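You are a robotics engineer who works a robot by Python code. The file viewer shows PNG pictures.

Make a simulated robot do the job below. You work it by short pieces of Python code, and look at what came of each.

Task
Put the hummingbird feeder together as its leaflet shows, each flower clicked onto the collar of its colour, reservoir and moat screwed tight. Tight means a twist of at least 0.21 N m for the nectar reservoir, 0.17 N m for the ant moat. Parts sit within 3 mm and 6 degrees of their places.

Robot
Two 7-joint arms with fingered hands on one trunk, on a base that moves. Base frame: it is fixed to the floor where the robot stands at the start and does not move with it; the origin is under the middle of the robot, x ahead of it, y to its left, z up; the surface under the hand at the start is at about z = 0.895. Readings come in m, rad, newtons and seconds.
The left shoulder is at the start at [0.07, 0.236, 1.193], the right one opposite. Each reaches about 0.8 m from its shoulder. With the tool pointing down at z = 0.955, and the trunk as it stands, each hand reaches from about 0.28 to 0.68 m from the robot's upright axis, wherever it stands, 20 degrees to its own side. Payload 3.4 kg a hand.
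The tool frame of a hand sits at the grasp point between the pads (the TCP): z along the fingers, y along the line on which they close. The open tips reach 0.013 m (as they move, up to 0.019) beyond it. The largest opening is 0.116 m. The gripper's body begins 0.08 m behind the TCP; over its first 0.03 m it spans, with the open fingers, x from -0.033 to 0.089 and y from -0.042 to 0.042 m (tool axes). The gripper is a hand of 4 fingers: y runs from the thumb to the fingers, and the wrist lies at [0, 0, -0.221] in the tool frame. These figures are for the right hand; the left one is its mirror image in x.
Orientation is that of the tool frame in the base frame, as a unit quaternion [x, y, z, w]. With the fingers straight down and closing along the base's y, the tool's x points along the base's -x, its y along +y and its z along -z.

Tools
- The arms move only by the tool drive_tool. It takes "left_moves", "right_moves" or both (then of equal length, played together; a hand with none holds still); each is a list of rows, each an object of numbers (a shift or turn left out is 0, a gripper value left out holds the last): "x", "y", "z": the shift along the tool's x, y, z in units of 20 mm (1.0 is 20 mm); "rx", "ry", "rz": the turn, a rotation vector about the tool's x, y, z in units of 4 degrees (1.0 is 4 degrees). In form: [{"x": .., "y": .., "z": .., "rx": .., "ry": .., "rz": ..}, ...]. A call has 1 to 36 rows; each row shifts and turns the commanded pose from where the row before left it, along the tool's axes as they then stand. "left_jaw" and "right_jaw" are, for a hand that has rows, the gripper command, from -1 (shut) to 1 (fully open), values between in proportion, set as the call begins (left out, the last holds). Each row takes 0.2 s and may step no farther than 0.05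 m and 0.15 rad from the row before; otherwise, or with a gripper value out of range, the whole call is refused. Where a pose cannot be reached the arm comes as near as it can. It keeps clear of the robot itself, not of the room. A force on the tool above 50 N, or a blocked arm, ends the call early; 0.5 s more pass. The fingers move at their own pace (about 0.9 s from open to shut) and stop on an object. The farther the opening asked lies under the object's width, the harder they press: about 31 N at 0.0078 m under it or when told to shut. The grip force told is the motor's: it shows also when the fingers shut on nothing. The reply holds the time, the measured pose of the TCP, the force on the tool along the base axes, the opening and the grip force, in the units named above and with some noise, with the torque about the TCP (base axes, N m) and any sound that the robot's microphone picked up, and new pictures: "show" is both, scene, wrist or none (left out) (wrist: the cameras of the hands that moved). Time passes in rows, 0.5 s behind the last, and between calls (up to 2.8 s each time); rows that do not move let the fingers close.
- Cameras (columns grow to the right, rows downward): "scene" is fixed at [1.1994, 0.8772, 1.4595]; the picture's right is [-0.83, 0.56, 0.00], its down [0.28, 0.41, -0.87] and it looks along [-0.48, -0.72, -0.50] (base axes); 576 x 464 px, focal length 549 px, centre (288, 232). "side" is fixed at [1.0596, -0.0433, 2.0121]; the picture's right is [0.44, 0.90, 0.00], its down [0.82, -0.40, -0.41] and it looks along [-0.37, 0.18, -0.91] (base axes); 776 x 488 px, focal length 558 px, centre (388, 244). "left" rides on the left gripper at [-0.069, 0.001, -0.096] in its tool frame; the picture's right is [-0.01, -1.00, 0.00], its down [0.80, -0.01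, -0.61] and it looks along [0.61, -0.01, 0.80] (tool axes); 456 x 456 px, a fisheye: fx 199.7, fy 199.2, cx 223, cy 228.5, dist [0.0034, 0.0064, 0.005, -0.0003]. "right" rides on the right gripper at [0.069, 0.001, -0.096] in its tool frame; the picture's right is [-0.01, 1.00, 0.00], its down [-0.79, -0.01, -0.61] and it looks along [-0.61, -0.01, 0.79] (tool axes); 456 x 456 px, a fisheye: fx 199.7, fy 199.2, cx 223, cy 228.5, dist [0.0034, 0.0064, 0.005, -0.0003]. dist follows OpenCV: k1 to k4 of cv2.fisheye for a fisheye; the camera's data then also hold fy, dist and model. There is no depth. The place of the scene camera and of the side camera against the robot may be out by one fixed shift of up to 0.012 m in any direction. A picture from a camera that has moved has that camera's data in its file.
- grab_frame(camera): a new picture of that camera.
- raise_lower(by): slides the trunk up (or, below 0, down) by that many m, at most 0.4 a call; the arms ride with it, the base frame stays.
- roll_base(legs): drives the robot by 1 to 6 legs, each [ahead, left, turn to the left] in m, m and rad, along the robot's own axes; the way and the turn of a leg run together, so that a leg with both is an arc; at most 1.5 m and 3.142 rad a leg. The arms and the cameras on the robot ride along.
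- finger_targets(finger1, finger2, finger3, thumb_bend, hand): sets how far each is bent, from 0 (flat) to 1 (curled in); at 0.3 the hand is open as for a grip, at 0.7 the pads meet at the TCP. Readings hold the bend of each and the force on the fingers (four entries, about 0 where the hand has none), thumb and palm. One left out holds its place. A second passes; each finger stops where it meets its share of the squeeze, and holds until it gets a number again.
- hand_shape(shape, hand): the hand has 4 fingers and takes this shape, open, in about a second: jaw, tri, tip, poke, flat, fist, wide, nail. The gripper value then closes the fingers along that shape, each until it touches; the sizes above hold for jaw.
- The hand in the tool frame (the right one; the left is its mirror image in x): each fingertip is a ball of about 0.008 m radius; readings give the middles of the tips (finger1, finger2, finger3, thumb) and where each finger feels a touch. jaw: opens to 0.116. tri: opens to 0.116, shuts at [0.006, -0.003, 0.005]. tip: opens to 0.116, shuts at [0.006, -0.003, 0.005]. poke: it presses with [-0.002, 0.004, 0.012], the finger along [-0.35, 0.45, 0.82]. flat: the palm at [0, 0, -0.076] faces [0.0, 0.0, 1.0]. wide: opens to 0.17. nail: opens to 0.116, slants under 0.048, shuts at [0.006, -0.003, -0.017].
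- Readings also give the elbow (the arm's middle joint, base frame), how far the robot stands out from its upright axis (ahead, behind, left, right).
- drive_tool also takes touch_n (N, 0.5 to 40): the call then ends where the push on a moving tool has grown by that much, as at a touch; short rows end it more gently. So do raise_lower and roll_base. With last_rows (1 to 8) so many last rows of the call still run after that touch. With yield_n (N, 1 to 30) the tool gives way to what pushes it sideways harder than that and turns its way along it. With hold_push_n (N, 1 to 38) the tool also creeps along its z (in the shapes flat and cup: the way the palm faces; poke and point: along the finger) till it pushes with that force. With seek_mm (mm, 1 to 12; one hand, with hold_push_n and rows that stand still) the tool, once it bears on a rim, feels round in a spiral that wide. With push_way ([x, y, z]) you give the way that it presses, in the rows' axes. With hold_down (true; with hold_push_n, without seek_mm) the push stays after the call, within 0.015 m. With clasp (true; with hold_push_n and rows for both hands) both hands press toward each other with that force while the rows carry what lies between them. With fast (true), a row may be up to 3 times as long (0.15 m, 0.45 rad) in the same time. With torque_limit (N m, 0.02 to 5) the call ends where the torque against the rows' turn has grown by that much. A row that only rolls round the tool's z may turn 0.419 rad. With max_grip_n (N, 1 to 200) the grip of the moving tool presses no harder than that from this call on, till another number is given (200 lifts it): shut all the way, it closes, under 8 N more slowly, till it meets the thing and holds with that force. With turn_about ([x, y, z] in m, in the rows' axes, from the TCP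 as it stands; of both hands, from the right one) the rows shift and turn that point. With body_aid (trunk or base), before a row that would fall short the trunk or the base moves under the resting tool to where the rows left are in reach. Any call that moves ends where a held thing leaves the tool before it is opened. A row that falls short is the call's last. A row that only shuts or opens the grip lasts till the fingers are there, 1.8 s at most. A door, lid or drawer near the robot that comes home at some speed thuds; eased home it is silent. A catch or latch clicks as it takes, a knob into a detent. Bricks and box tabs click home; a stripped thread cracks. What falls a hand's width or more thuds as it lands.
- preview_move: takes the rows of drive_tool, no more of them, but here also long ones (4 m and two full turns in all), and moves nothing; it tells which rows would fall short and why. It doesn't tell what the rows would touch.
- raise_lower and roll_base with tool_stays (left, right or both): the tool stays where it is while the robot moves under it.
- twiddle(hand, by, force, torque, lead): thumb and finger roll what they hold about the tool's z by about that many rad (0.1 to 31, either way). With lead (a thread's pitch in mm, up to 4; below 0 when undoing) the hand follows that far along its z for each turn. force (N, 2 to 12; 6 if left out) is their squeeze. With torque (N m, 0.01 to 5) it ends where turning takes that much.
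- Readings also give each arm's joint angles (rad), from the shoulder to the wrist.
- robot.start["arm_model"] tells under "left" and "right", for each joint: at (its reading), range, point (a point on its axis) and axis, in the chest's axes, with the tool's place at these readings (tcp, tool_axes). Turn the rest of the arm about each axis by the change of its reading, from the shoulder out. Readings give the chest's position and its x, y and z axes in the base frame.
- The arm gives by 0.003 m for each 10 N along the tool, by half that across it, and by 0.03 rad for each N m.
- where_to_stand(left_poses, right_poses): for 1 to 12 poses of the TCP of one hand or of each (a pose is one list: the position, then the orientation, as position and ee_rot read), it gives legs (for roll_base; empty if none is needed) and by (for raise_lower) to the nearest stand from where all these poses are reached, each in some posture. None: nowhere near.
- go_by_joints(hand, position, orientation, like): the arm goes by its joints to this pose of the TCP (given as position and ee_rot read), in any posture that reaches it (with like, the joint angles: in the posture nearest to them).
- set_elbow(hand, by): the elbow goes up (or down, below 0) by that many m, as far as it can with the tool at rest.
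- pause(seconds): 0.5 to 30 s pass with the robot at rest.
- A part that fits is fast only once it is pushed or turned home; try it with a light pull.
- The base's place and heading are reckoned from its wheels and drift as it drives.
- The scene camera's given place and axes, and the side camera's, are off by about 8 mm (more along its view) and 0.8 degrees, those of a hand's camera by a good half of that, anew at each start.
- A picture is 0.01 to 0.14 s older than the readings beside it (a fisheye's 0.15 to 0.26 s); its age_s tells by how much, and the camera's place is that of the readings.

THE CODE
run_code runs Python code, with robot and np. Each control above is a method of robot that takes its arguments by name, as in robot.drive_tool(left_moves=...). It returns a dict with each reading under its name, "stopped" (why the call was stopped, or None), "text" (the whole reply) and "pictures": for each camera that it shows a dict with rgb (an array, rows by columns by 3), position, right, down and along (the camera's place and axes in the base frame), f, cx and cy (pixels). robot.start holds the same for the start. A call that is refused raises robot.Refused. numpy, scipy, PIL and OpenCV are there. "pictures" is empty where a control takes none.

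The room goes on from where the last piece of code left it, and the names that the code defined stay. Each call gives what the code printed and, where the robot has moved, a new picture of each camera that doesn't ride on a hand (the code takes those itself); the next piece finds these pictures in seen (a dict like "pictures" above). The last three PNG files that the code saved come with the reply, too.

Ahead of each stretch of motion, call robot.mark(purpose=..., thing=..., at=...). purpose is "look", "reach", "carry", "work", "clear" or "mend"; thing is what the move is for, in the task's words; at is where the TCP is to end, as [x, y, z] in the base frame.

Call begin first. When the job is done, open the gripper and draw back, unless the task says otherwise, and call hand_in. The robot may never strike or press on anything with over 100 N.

Request:
begin()

```text
The code runs in /workdir/runs/start0.
time: 0.0
left_position: [0.3596, 0.2017, 1.2343]
left_ee_rot: [-0.001, 1.0, -0.001, -0.001]
left_contact_force: [-0.2, -0.1, -0.6]
left_wrist_torque: [-0.02, -0.01, 0.01]
left_grip_width: 0.1159
left_gripper_force: 0.1
left_shape: jaw
left_bend: [0.3, 0.3, 0.3, 0.3]
left_finger forces: [0.0, 0.0, 0.0, 0.0, 0.0, 0.0]
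left_fingertips: [[-0.0192, 0.0661, 0.0048], [0.0188, 0.0658, 0.005], [0.0189, -0.066, 0.0056], [-0.0186, -0.0662, 0.0046]]
left_joint angles: [2.217, 0.902, -1.454, 1.871, -0.958, 2.011, -0.435]
left_elbow: [0.2205, 0.4336, 1.3097]
right_position: [0.5594, -0.1177, 1.2234]
right_ee_rot: [0.0, 1.0, 0.0, -0.001]
right_contact_force: [-0.2, 0.6, -0.3]
right_wrist_torque: [-0.02, 0.01, 0.01]
right_grip_width: 0.1158
right_gripper_force: 0.1
right_shape: jaw
right_bend: [0.3, 0.3, 0.3, 0.3]
right_finger forces: [0.0, 0.0, 0.1, 0.1, 0.0, 0.0]
right_fingertips: [[0.0195, 0.0664, 0.0054], [-0.0193, 0.0656, 0.0042], [-0.0186, -0.0658, 0.005], [0.0196, -0.0652, 0.0051]]
right_joint angles: [2.012, 0.164, -1.464, 0.712, -1.403, 2.011, 2.182]
right_elbow: [0.3168, -0.2517, 1.3146]
trunk travel left (down, up): [-0.7, 0.24]
robot x, y, heading: [0.0009, 0.003, -0.001]
stands out: [0.61, 0.263, 0.501, 0.319]
chest position: [0.0036, 0.0002, 1.193]
chest axes: [[1.0, 0.0, -0.0029], [0.0, 1.0, -0.0006], [0.0029, 0.0006, 1.0]]
at 0 s; pictures: scene, side
```

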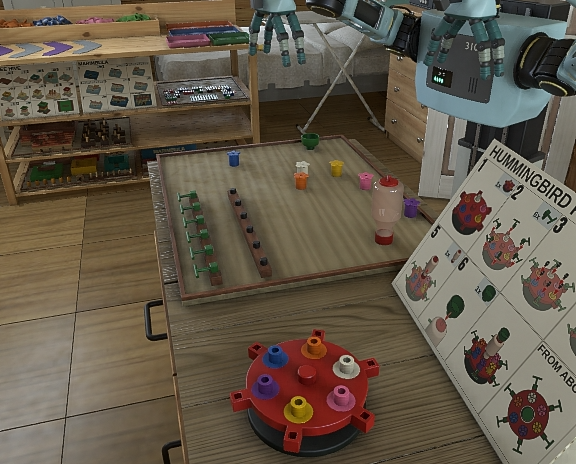

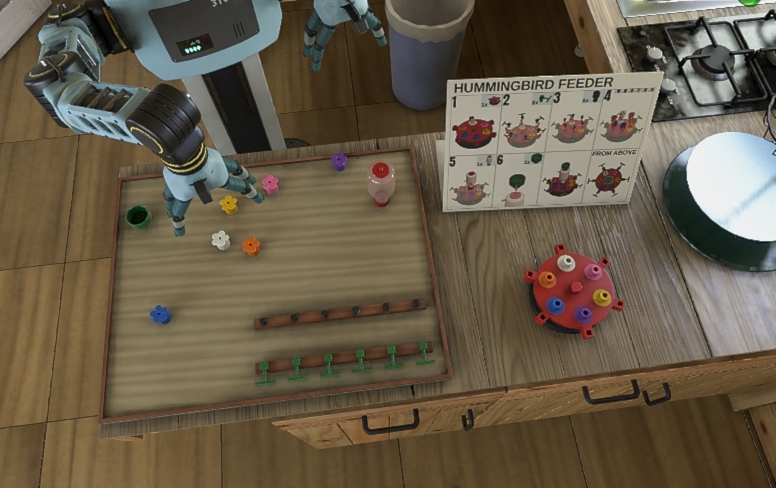

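```python
import cv2, json
from PIL import Image
print(robot.start.keys())
print(robot.start['pictures'].keys())
for k,v in robot.start['pictures'].items():
    print(k,{a:(b if a!='rgb' else b.shape) for a,b in v.items()})
print(robot.start['arm_model'])
def crop(pic,x0,y0,x1,y1,s,name,interp=cv2.INTER_CUBIC):
    im=pic['rgb'] if isinstance(pic,dict) else pic
    c=np.ascontiguousarray(im[y0:y1,x0:x1]).astype(np.uint8)
    c=cv2.resize(c,None,fx=s,fy=s,interpolation=interp)
    Image.fromarray(c).save(name)
P=robot.start['pictures']
crop(P['side'],435,65,670,220,6,'a.png')
crop(P['scene'],385,130,576,464,4,'b.png')
crop(P['side'],90,130,470,430,4,'c.png')
```

```text
dict_keys(['stopped', 'text', 'time', 'left_position', 'left_ee_rot', 'left_contact_force', 'left_wrist_torque', 'left_grip_width', 'left_gripper_force', 'left_shape', 'left_bend', 'left_finger forces', 'left_fingertips', 'left_joint angles', 'left_elbow', 'right_position', 'right_ee_rot', 'right_contact_force', 'right_wrist_torque', 'right_grip_width', 'right_gripper_force', 'right_shape', 'right_bend', 'right_finger forces', 'right_fingertips', 'right_joint angles', 'right_elbow', 'trunk travel left (down, up)', 'robot x, y, heading', 'stands out', 'chest position', 'chest axes', 'pictures', 'arm_model'])
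dict_keys(['scene', 'right', 'left', 'side'])
scene {'position': array([1.1994, 0.8772, 1.4595]), 'right': array([-0.8304,  0.5572,  0.    ]), 'down': array([ 0.2766,  0.4122, -0.8681]), 'along': array([-0.4837, -0.7208, -0.4964]), 'f': 548.8, 'cx': 288.0, 'cy': 232.0, 'age_s': 0.109, 'rgb': (464, 576, 3)}
right {'position': array([ 0.4906, -0.1174,  1.3201]), 'right': array([ 0.0083,  1.    , -0.0018]), 'down': array([ 0.7965, -0.0056,  0.6046]), 'along': array([ 0.6045, -0.0064, -0.7966]), 'f': 199.7, 'cx': 223.0, 'cy': 228.5, 'fy': 199.2, 'dist': array([ 0.0034,  0.0064,  0.005 , -0.0003]), 'model': 'fisheye', 'age_s': 0.167, 'rgb': (456, 456, 3)}
left {'position': array([0.4294, 0.2014, 1.3286]), 'right': array([ 8.1e-03, -1.0e+00, -3.0e-04]), 'down': array([-0.7943, -0.0065,  0.6076]), 'along': array([-0.6076, -0.0046, -0.7943]), 'f': 199.7, 'cx': 223.0, 'cy': 228.5, 'fy': 199.2, 'dist': array([ 0.0034,  0.0064,  0.005 , -0.0003]), 'model': 'fisheye', 'age_s': 0.23, 'rgb': (456, 456, 3)}
side {'position': array([ 1.0596, -0.0433,  2.0121]), 'right': array([0.4369, 0.8995, 0.    ]), 'down': array([ 0.8211, -0.3988, -0.4084]), 'along': array([-0.3673,  0.1784, -0.9128]), 'f': 557.7, 'cx': 388.0, 'cy': 244.0, 'age_s': 0.059, 'rgb': (488, 776, 3)}
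{'left': {'at': [2.21587, 0.90199, -1.45403, 1.87064, -0.95731, 2.01044, -0.43529], 'range': [[-1.15192, 2.96706], [-0.40143, 2.56563], [-2.56563, 2.56563], [0.03491, 2.51327], [-2.86234, 2.86234], [-2.00713, 2.00713], [-3.00197, 3.00197]], 'point': [[0.0665, 0.1684, 0.0004], [0.0665, 0.2353, 0.0004], [0.1071, 0.2997, 0.0312], [0.2175, 0.4322, 0.1191], [0.2727, 0.3688, 0.1756], [0.3512, 0.1995, 0.2637], [0.3514, 0.1995, 0.2087]], 'axis': [[0.0, -1.0, -0.0006], [-0.6036, -0.0005, 0.7973], [-0.4944, -0.7843, -0.3748], [0.6723, -0.0717, -0.7368], [-0.3804, 0.8204, -0.427], [0.9063, 0.4226, 0.0045], [-0.0047, -0.0006, 1.0]], 'slides': [False, False, False, False, False, False, False], 'tcp': [0.3522, 0.1996, 0.0423], 'tool_axes': [[-1.0, -0.0009, -0.0047], [-0.0009, 1.0, 0.0006], [0.0047, 0.0006, -1.0]]}, 'right': {'at': [2.01306, 0.16319, -1.46503, 0.71279, -1.40307, 2.01114, 2.18166], 'range': [[-1.15192, 2.96706], [-0.40143, 2.56563], [-2.56563, 2.56563], [0.03491, 2.51327], [-2.86234, 2.86234], [-2.00713, 2.00713], [-3.00197, 3.00197]], 'point': [[0.0665, -0.1699, 0.0002], [0.0665, -0.2368, 0.0001], [0.1396, -0.2502, 0.035], [0.313, -0.2532, 0.1211], [0.3993, -0.2272, 0.1672], [0.5519, -0.1202, 0.2558], [0.5521, -0.1202, 0.2008]], 'axis': [[0.0, -1.0, -0.0006], [0.4306, 0.0006, -0.9025], [0.8905, -0.1627, 0.4248], [-0.4437, -0.1048, 0.89], [0.7393, 0.5185, 0.4296], [-0.5734, 0.8192, -0.0018], [0.004, 0.0006, -1.0]], 'slides': [False, False, False, False, False, False, False], 'tcp': [0.5528, -0.1201, 0.0344], 'tool_axes': [[-1.0, 0.0002, -0.004], [0.0002, 1.0, 0.0006], [0.004, 0.0006, -1.0]]}}
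at 0 s; pictures: a.png, b.png, c.png
```

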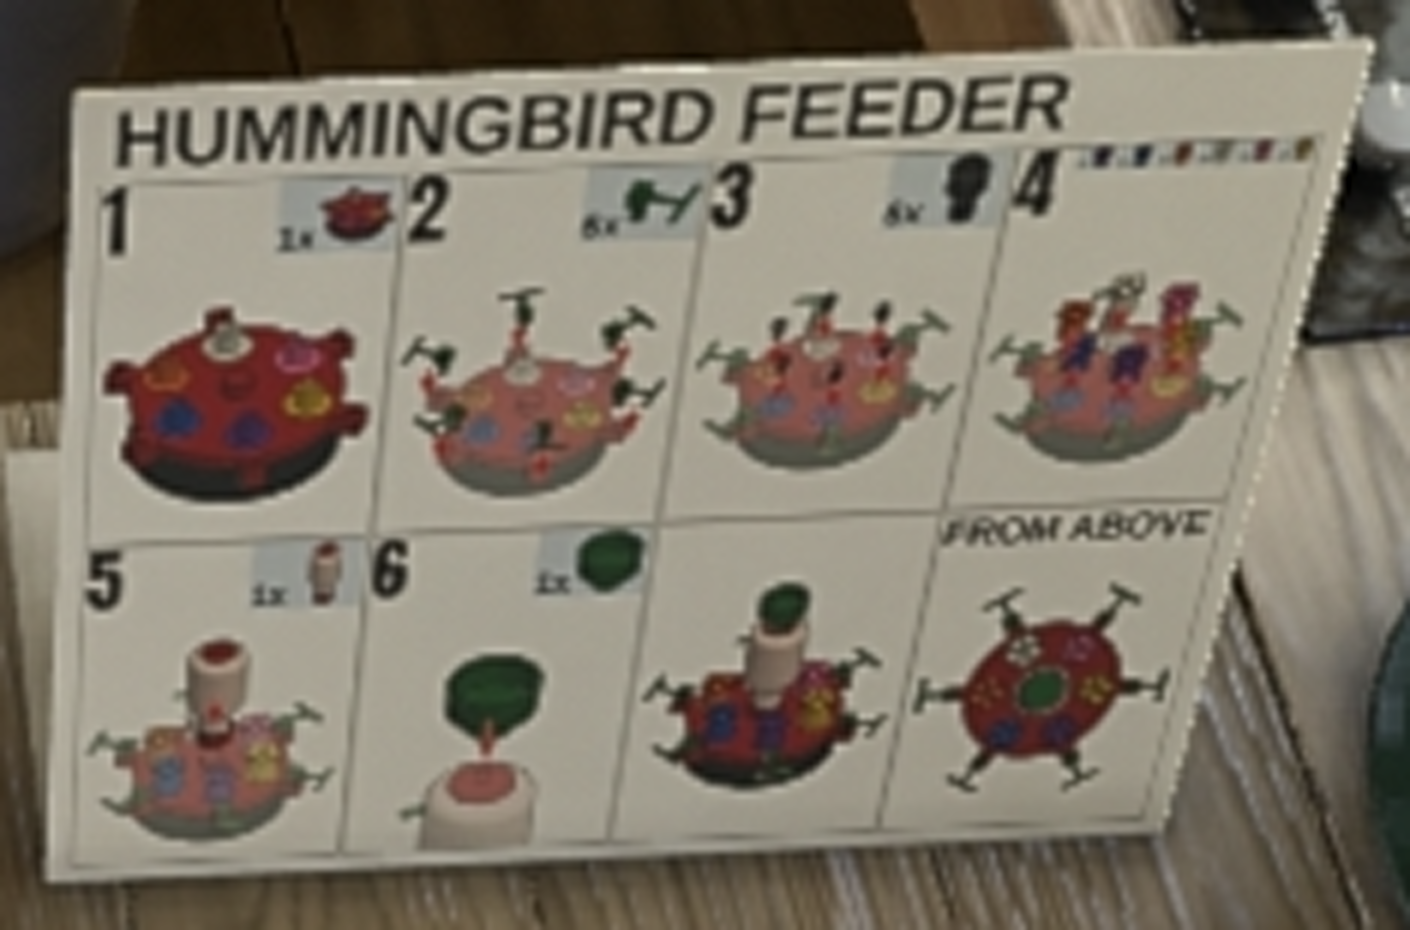

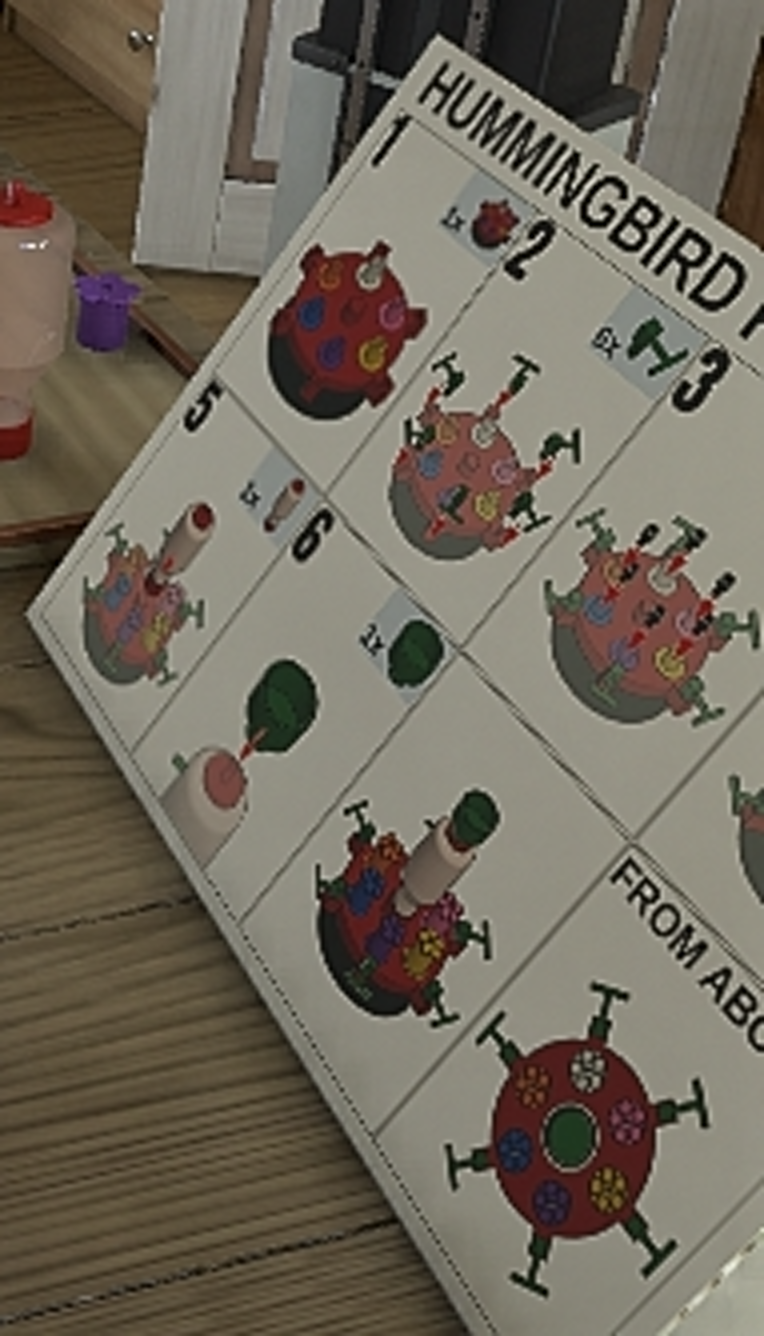

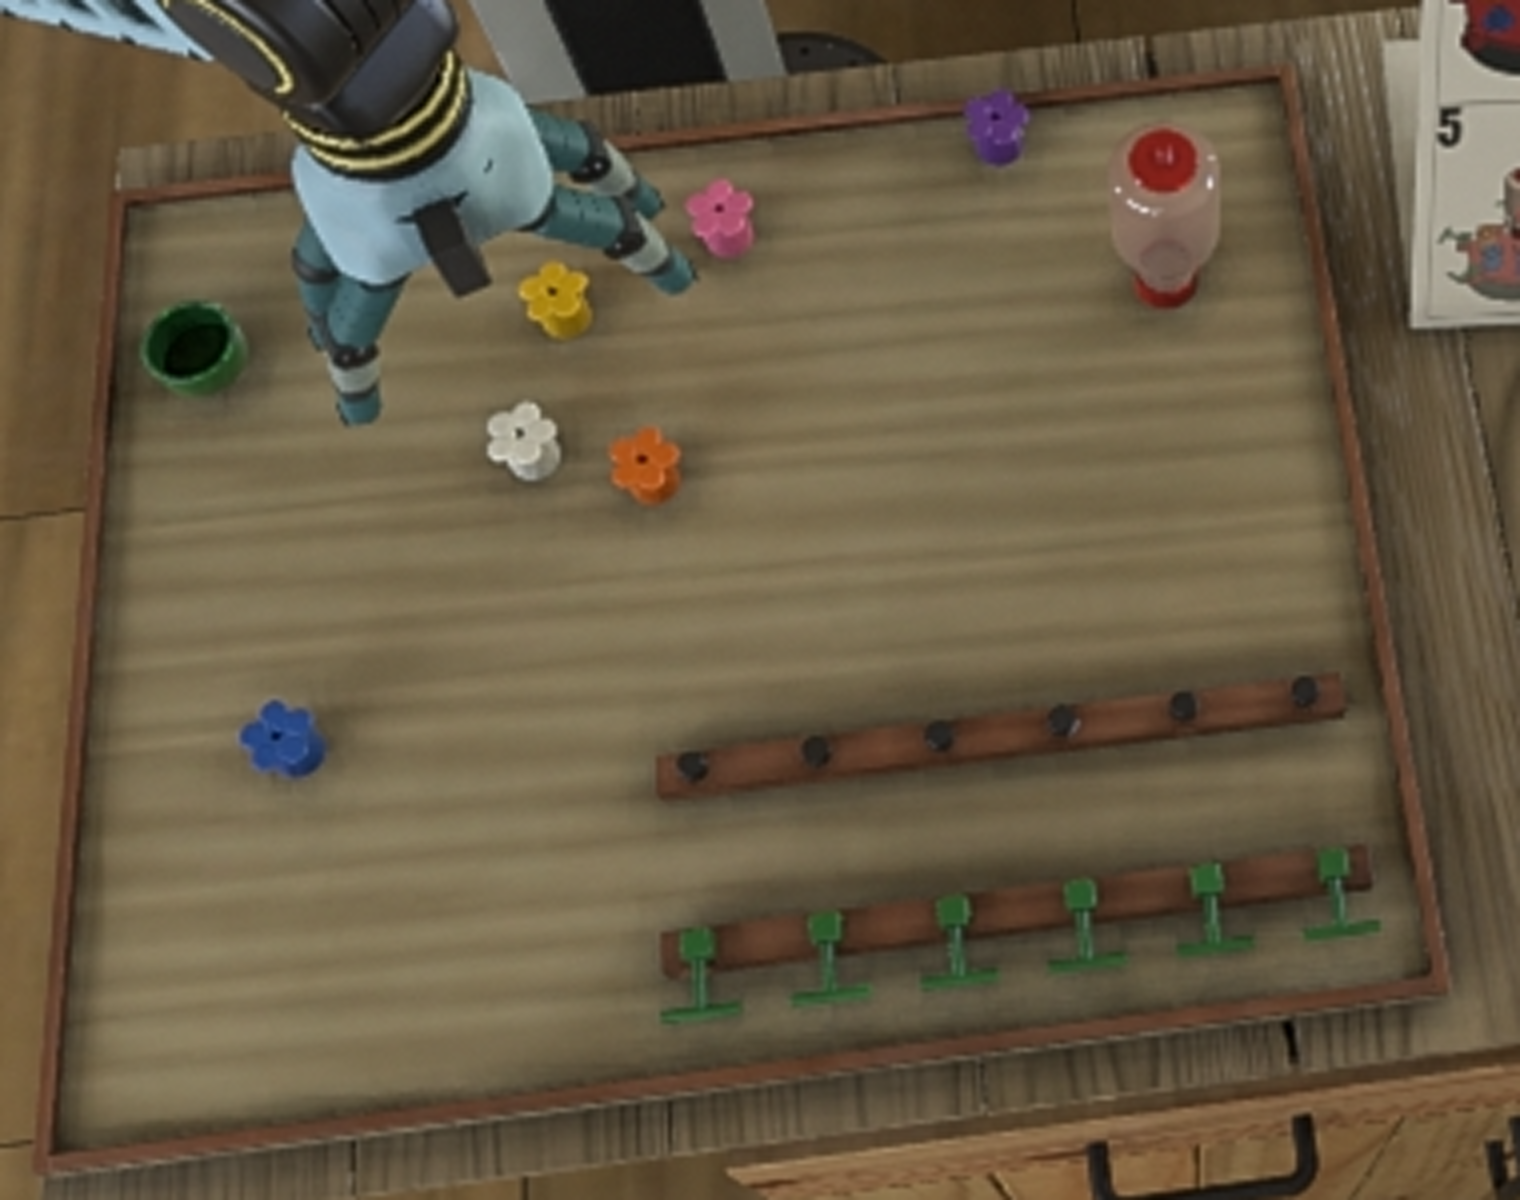

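```python
def grab(cam,n=1):
    ims=[]
    for i in range(n):
        r=robot.grab_frame(camera=cam)
        p=r['pictures'][cam]
        ims.append(p['rgb'].astype(float))
    p=dict(p); p['rgb']=np.clip(np.mean(ims,0)+.5,0,255).astype(np.uint8)
    return p
r=robot.grab_frame(camera='scene'); print(r.keys(), r.get('time'))
S0=grab('scene',8); D0=grab('side',8); R0=grab('right',4); L0=grab('left',4)
crop(S0,215,315,395,464,7,'a.png')
crop(D0,515,235,635,350,9,'b.png')
Image.fromarray(cv2.resize(np.hstack([L0['rgb'],R0['rgb']]),None,fx=2,fy=2,interpolation=cv2.INTER_CUBIC)).save('c.png')
r=robot.grab_frame(camera='scene'); print(r['text'])
```

```text
dict_keys(['stopped', 'text', 'taken', 'pictures']) None
taken
at 0 s; pictures: a.png, b.png, c.png
```

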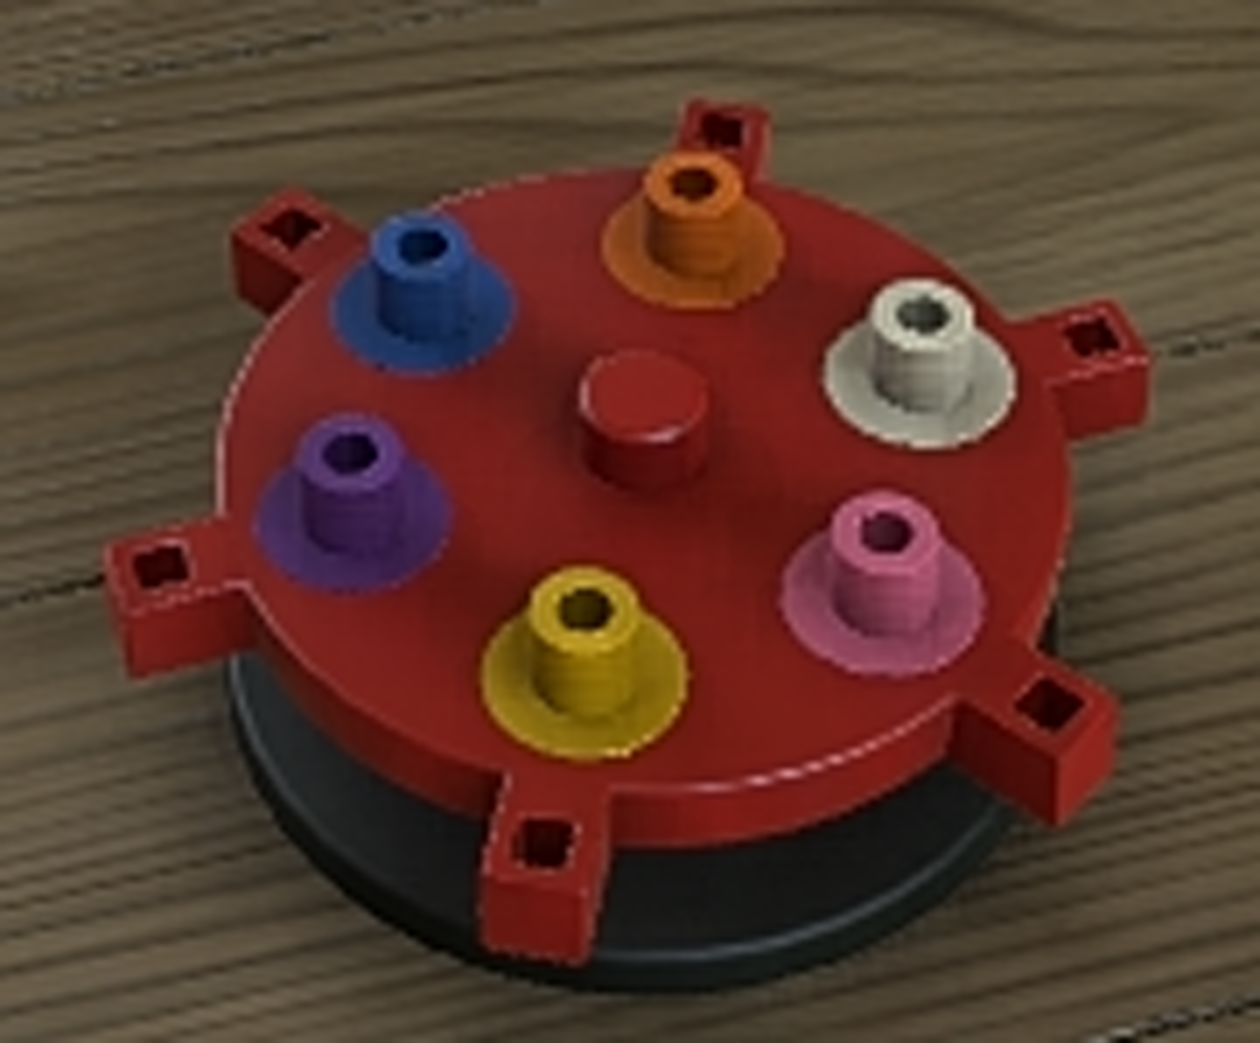

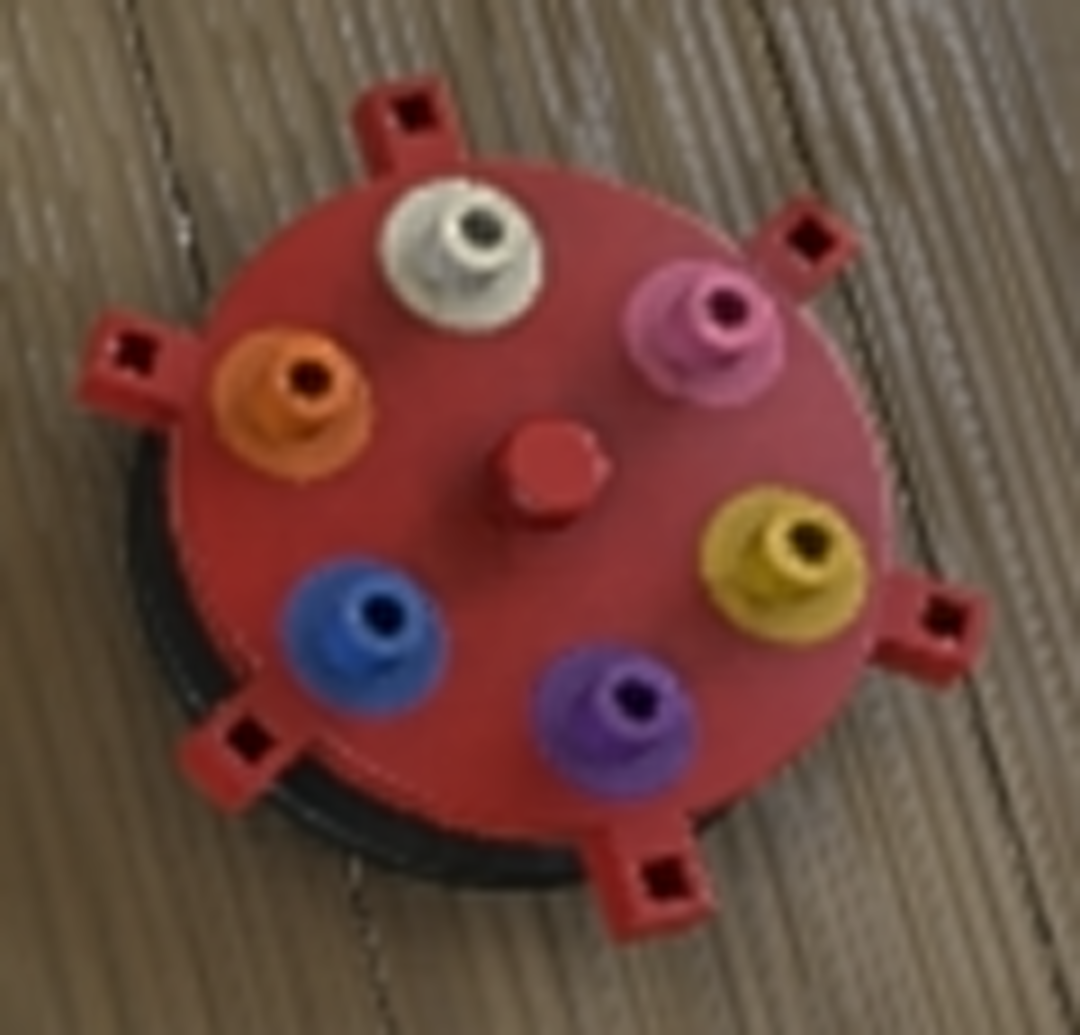

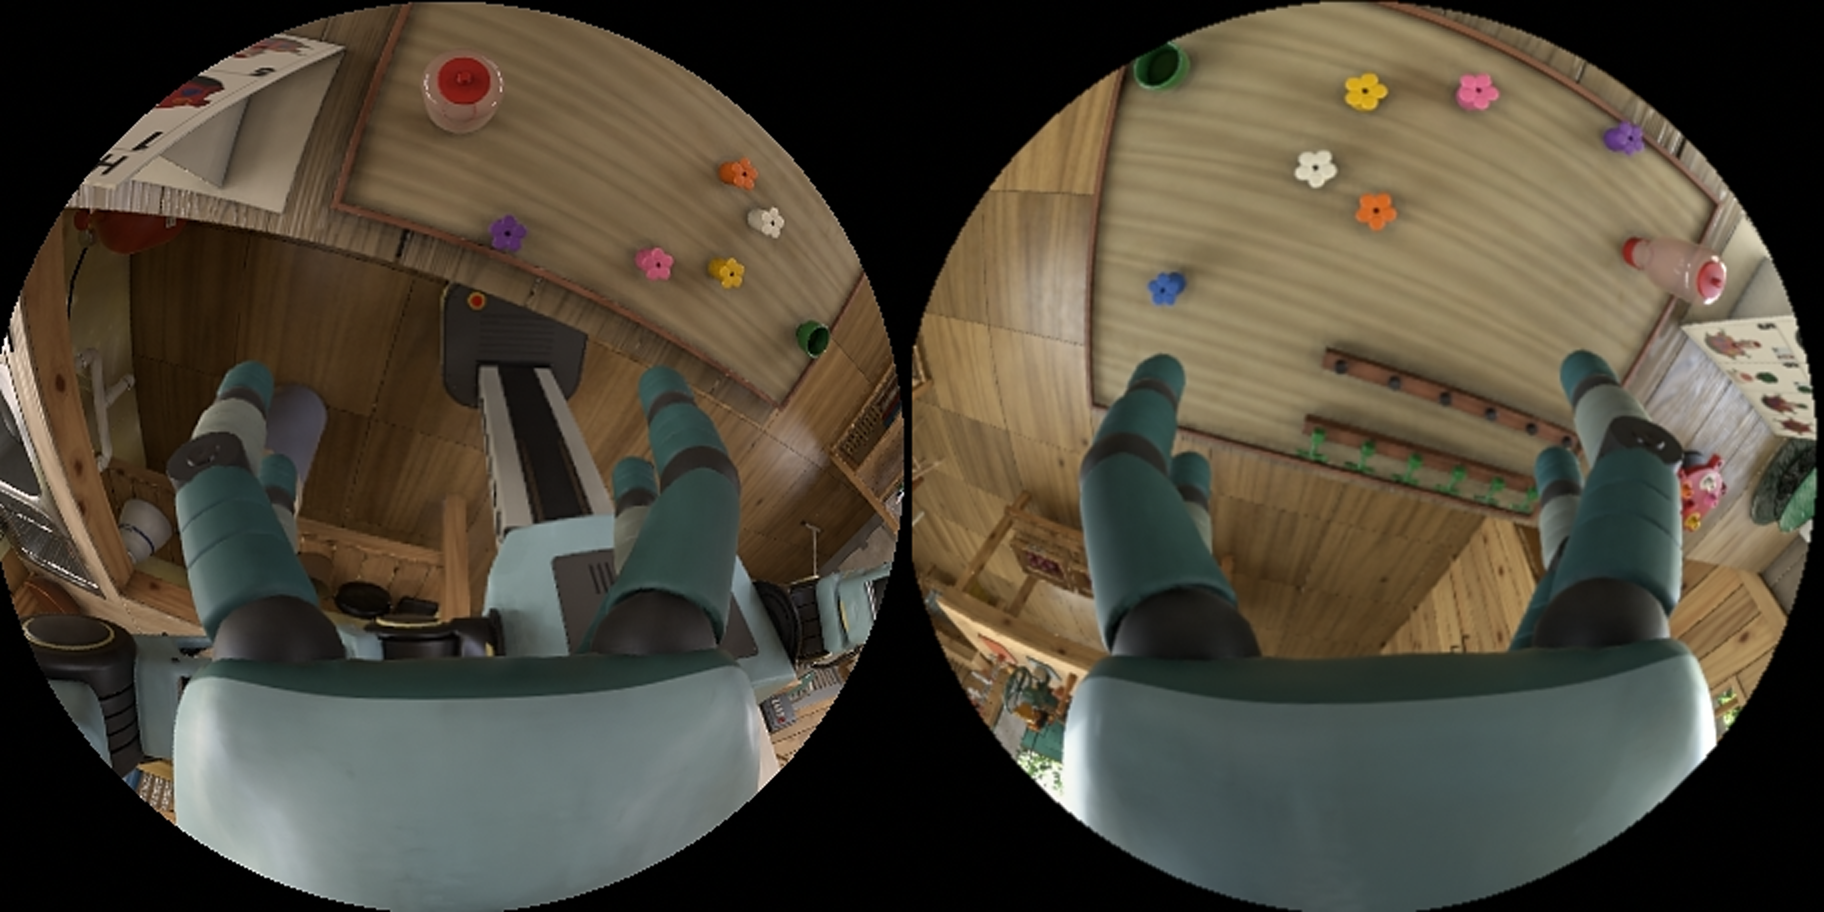

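```python
def ray(p,u,v):
    if p.get('model')=='fisheye':
        x=(u-p['cx'])/p['f']; y=(v-p['cy'])/p['fy']; td=np.hypot(x,y); k=p['dist']; t=td
        for _ in range(20):
            t=td/(1+k[0]*t**2+k[1]*t**4+k[2]*t**6+k[3]*t**8)
        s=np.sin(t)/max(td,1e-9)
        d=p['right']*x*s+p['down']*y*s+p['along']*np.cos(t)
    else:
        d=p['along']+p['right']*(u-p['cx'])/p['f']+p['down']*(v-p['cy'])/p['f']
    return np.array(p['position'],float),d/np.linalg.norm(d)
def proj(p,X):
    X=np.asarray(X,float); d=X-p['position']
    x,y,z=d@p['right'],d@p['down'],d@p['along']
    if p.get('model')=='fisheye':
        r=np.hypot(x,y); t=np.arctan2(r,z); k=p['dist']
        td=t*(1+k[0]*t**2+k[1]*t**4+k[2]*t**6+k[3]*t**8)
        return np.stack([p['cx']+p['f']*td*x/np.maximum(r,1e-12),p['cy']+p['fy']*td*y/np.maximum(r,1e-12)],-1)
    return np.stack([p['cx']+p['f']*x/z,p['cy']+p['f']*y/z],-1)
def onz(p,u,v,z):
    o,d=ray(p,u,v); return o+d*(z-o[2])/d[2]
def tri(obs):
    A=np.zeros((3,3));b=np.zeros(3)
    rs=[ray(*o) for o in obs]
    for o,d in rs:
        M=np.eye(3)-np.outer(d,d);A+=M;b+=M@o
    X=np.linalg.solve(A,b)
    return X,[float(np.linalg.norm(np.cross(X-o,d))) for o,d in rs]
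np.set_printoptions(precision=4,suppress=True,linewidth=160)
crop(S0,165,175,295,300,10,'a.png')
crop(S0,215,120,435,260,7,'b.png')
crop(D0,245,290,445,400,8,'c.png')
```

```text
at 0 s; pictures: a.png, b.png, c.png
```

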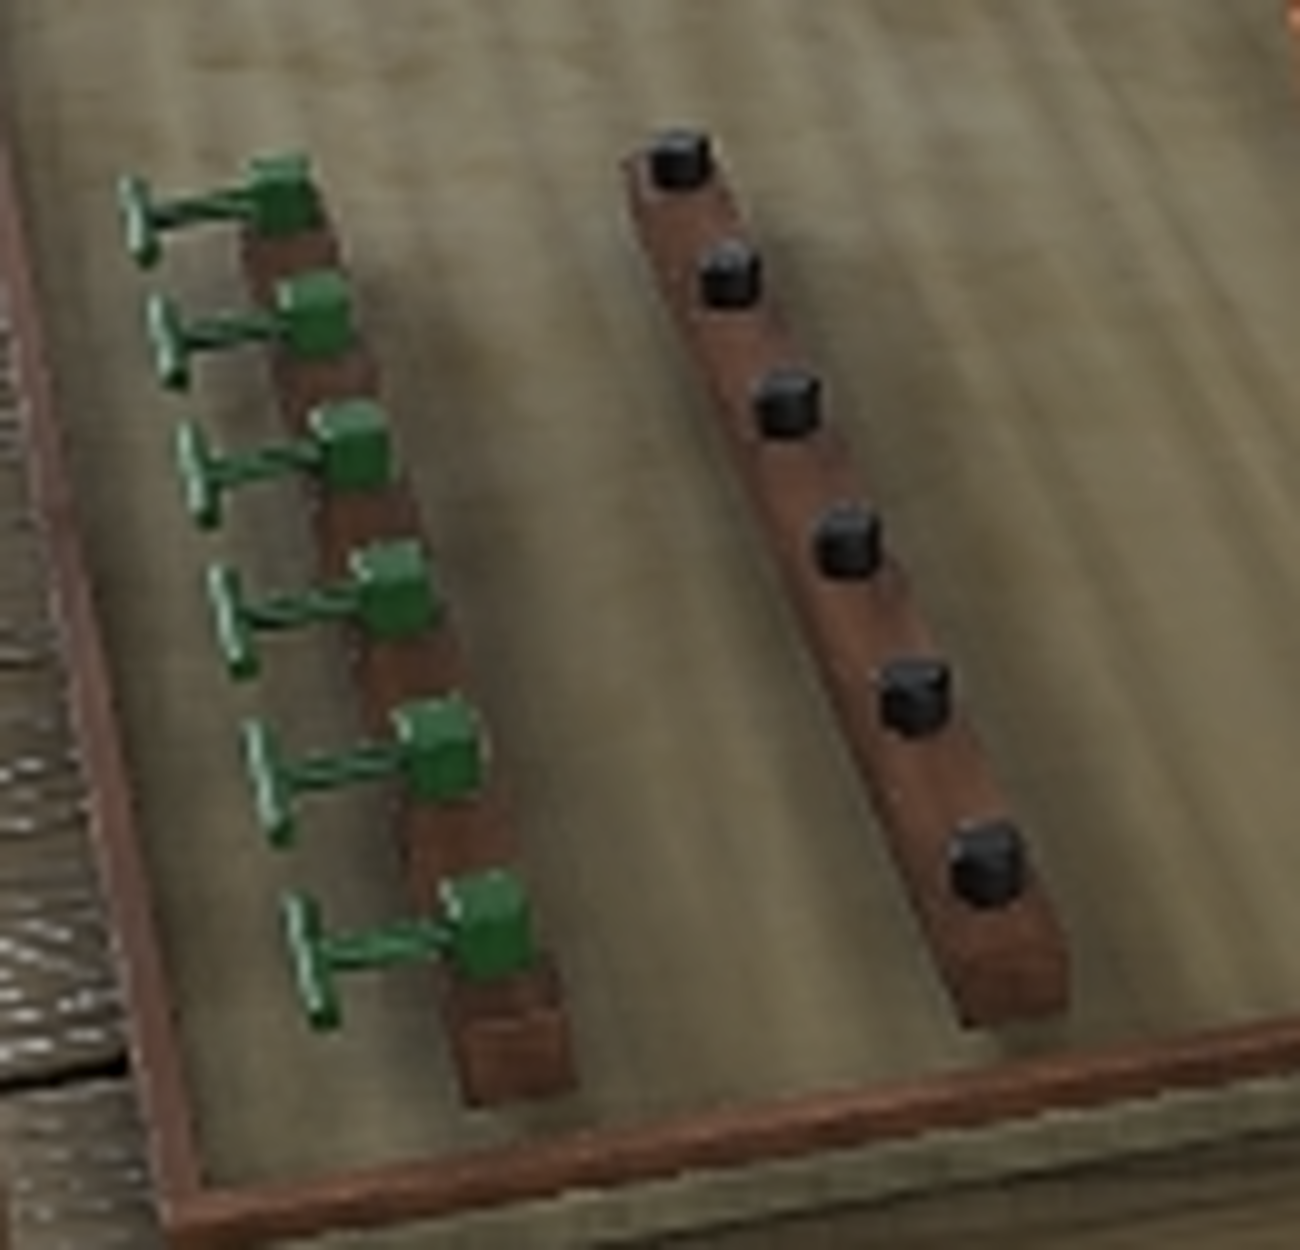

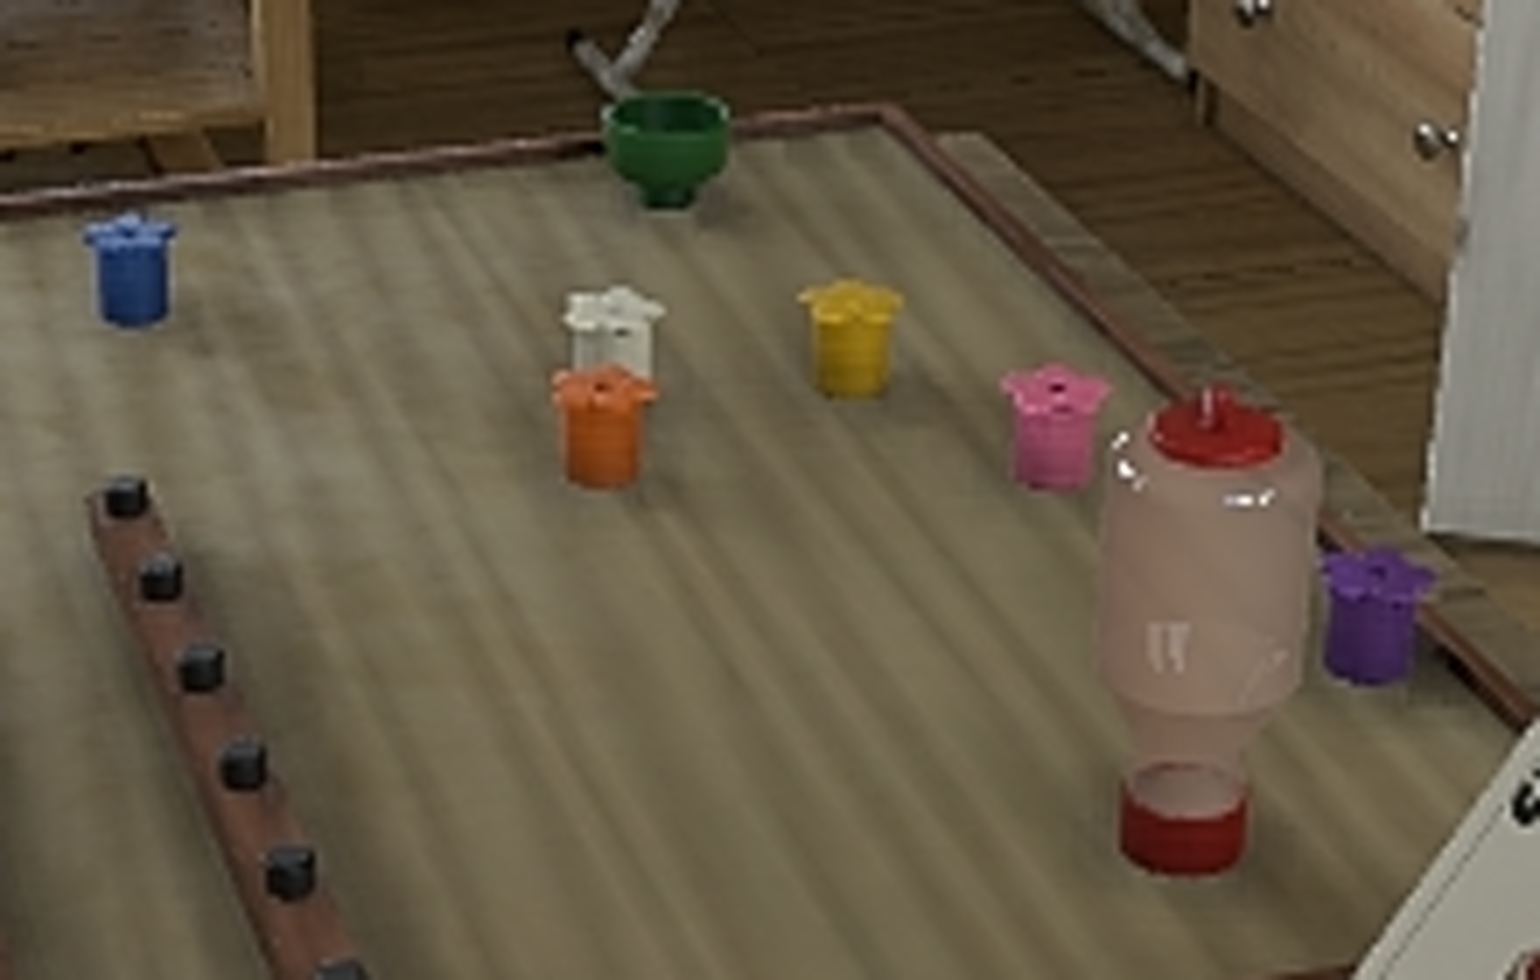

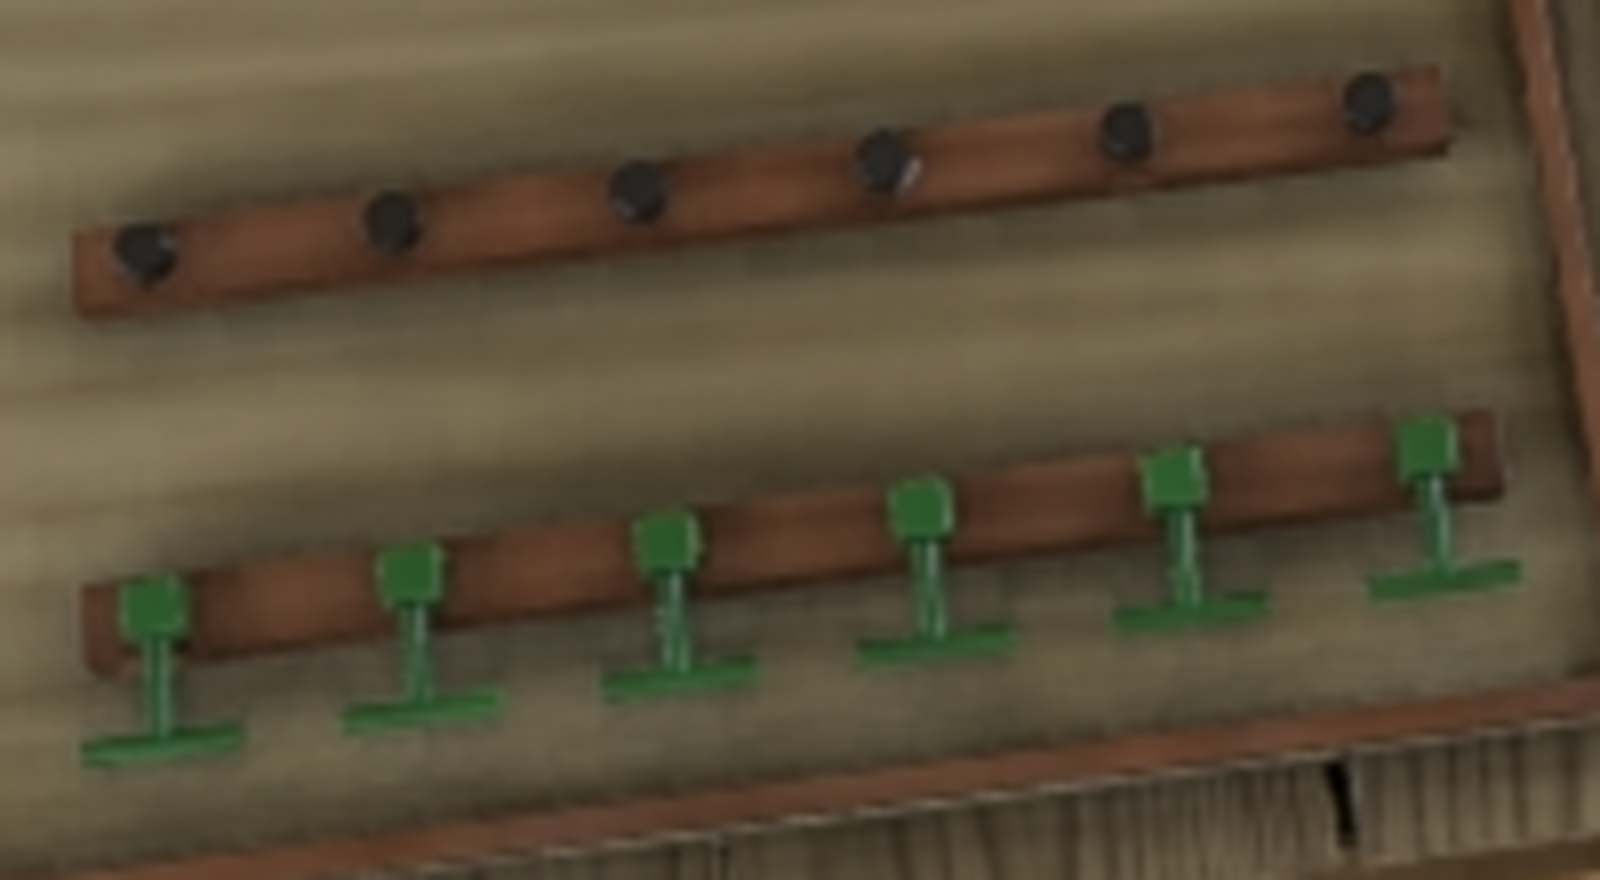

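```python
def cv(x0,y0,s): return lambda X,Y:(x0+(X+.5)/s-.5,y0+(Y+.5)/s-.5)
sA=cv(215,315,7); dA=cv(515,235,9); sB=cv(165,175,10); sC=cv(215,120,7); dB=cv(245,290,8); dC=cv(90,130,4)
lA=cv(0,0,2); rA=lambda X,Y:cv(0,0,2)(X-912,Y)
OBS={}
# collar holes
for n,s,d in [('c_orange',(692,184),(309,378)),('c_white',(922,314),(481,229)),('c_pink',(884,532),(727,309)),('c_yellow',(585,608),(809,541)),('c_purple',(350,452),(634,700)),('c_blue',(422,245),(381,613)),
              ('s_orange',(720,130),(135,352)),('s_white',(1091,337),(411,110)),('s_pink',(1049,704),(809,239)),('s_yellow',(544,843),(943,620)),('s_purple',(161,567),(662,880)),('s_blue',(294,227),(250,740)),
              ('neck',(644,396),(553,465))]:
    OBS[n]={'scene':sA(*s),'side':dA(*d)}
for i,(s,d) in enumerate([((279,170),(153,600)),((312,291),(410,569)),((349,419),(666,537)),((391,560),(920,505)),((436,718),(1174,473)),((485,893),(1427,442))]):
    OBS['perch%d'%i]={'scene':sB(*s),'side':dB(*d)}
for i,(s,d) in enumerate([((680,143),(145,249)),((730,258),(392,219)),((789,387),(638,188)),((848,524),(883,158)),((916,677),(1127,128)),((988,843),(1369,98))]):
    OBS['plug%d'%i]={'scene':sB(*s),'side':dB(*d)}
OBS['f_blue']={'scene':sC(130,231),'side':dC(276,736),'right':rA(1164,289)}
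OBS['f_white']={'scene':sC(614,307),'side':dC(519,433),'right':rA(1315,167),'left':lA(772,222)}
OBS['f_orange']={'scene':sC(604,387),'side':dC(643,459),'right':rA(1376,211),'left':lA(744,174)}
OBS['f_yellow']={'scene':sC(853,297),'side':dC(553,291),'right':rA(1365,91),'left':lA(731,273)}
OBS['f_pink']={'scene':sC(1057,387),'side':dC(719,208),'right':rA(1479,91),'left':lA(658,264)}
OBS['f_purple']={'scene':sC(1379,572),'side':dC(995,117),'right':rA(1629,137),'left':lA(507,233)}
OBS['moat']={'scene':sC(667,113),'side':dC(192,343),'left':lA(815,339)}
OBS['stud']={'scene':sC(1216,391),'side':dC(1164,150),'left':lA(464,76)}
C0={'scene':S0,'side':D0,'left':L0,'right':R0}
for n,o in OBS.items():
    X,e=tri([(C0[c],*uv) for c,uv in o.items() if c in('scene','side')])
    s=''
    if 'left' in o and 'right' in o:
        X2,e2=tri([(C0[c],*uv) for c,uv in o.items() if c in('left','right')]); s=f'{X2} {np.round(e2,4)}'
    print(n,X,np.round(e,4),s)
for n,uv in [('tray',(1290,68)),('tray',(1445,985)),('tray',(45,1165)),('tray',(120,195)),('tbl',(120,150))]:
    print(n,onz(D0,*dC(*uv),0.90))
for uv in [(447,80),(663,72),(443,211),(629,203)]:
    print('leaf',onz(D0,*uv,0.895))
print(tri([(D0,447,80),(S0,494,138)]),tri([(D0,443,211),(S0,391.5,283)]))
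```

```text
c_orange [0.8465 0.4201 0.961 ] [0.004 0.004] 
c_white [0.8331 0.474  0.962 ] [0.004 0.004] 
c_pink [0.8735 0.5129 0.9624] [0.0037 0.0037] 
c_yellow [0.9267 0.4981 0.9623] [0.0034 0.0034] 
c_purple [0.9401 0.4438 0.9608] [0.0033 0.0033] 
c_blue [0.8996 0.4051 0.9605] [0.0037 0.0037] 
s_orange [0.8206 0.3951 0.9448] [0.0041 0.0041] 
s_white [0.7978 0.4837 0.9457] [0.0045 0.0045] 
s_pink [0.8645 0.5479 0.9468] [0.0038 0.0038] 
s_yellow [0.9525 0.5231 0.9457] [0.003 0.003] 
s_purple [0.9745 0.4343 0.944 ] [0.003 0.003] 
s_blue [0.9085 0.3706 0.9437] [0.0031 0.0031] 
neck [0.8866 0.4593 0.9581] [0.0034 0.0034] 
perch0 [ 0.7541 -0.1615  0.9304] [0.0048 0.0048] 
perch1 [ 0.7742 -0.1027  0.9305] [0.0047 0.0047] 
perch2 [ 0.7943 -0.0437  0.9315] [0.0045 0.0045] 
perch3 [0.814  0.0151 0.9323] [0.0043 0.0043] 
perch4 [0.834  0.0742 0.9328] [0.0042 0.0042] 
perch5 [0.8542 0.1333 0.9334] [0.004 0.004] 
plug0 [ 0.6689 -0.1326  0.926 ] [0.0044 0.0044] 
plug1 [ 0.6889 -0.0739  0.9266] [0.0043 0.0043] 
plug2 [ 0.7081 -0.015   0.9262] [0.0041 0.0041] 
plug3 [0.7282 0.0438 0.9271] [0.0042 0.0042] 
plug4 [0.748  0.1028 0.9273] [0.004 0.004] 
plug5 [0.768  0.1614 0.9283] [0.0041 0.0041] 
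f_blue [ 0.5662 -0.3149  0.9318] [0.0046 0.0046] 
f_white [ 0.4617 -0.1507  0.9344] [0.005 0.005] [ 0.4617 -0.1551  0.9433] [0.0014 0.0014]
f_orange [ 0.5041 -0.0967  0.9338] [0.0047 0.0047] [ 0.5032 -0.1026  0.9437] [0.0006 0.0006]
f_yellow [ 0.3899 -0.1061  0.9371] [0.0048 0.0048] [ 0.3906 -0.1115  0.9418] [0.0012 0.0012]
f_pink [ 0.381  -0.0063  0.9372] [0.0053 0.0053] [ 0.3829 -0.0137  0.9432] [0.0011 0.0011]
f_purple [0.3931 0.1554 0.9379] [0.0045 0.0045] [0.3938 0.1444 0.9397] [0.0024 0.0024]
moat [ 0.337  -0.2913  0.9394] [0.0052 0.0052] 
stud [0.5169 0.2034 1.0465] [0.0053 0.0053] 
tray [0.4097 0.3359 0.9   ]
tray [0.9231 0.1611 0.9   ]
tray [ 0.7056 -0.482   0.9   ]
tray [ 0.1926 -0.3102  0.9   ]
tbl [ 0.1627 -0.3023  0.9   ]
leaf [0.2669 0.5075 0.895 ]
leaf [0.4845 1.0143 0.895 ]
leaf [0.591  0.3221 0.895 ]
leaf [0.7573 0.7114 0.895 ]
(array([0.4611, 0.3722, 1.1601]), [0.0057786806709067065, 0.005778680670906817]) (array([0.5981, 0.3177, 0.9007]), [0.0047805418058073056, 0.00478054180580719])
at 0 s; pictures: none, as the robot has not moved
```

```python
crop(D0,20,0,500,200,3.5,'a.png')
crop(S0,240,0,576,220,4.5,'b.png')
crop(L0,20,90,456,390,4,'c.png')
```

```text
at 0 s; pictures: a.png, b.png, c.png
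```

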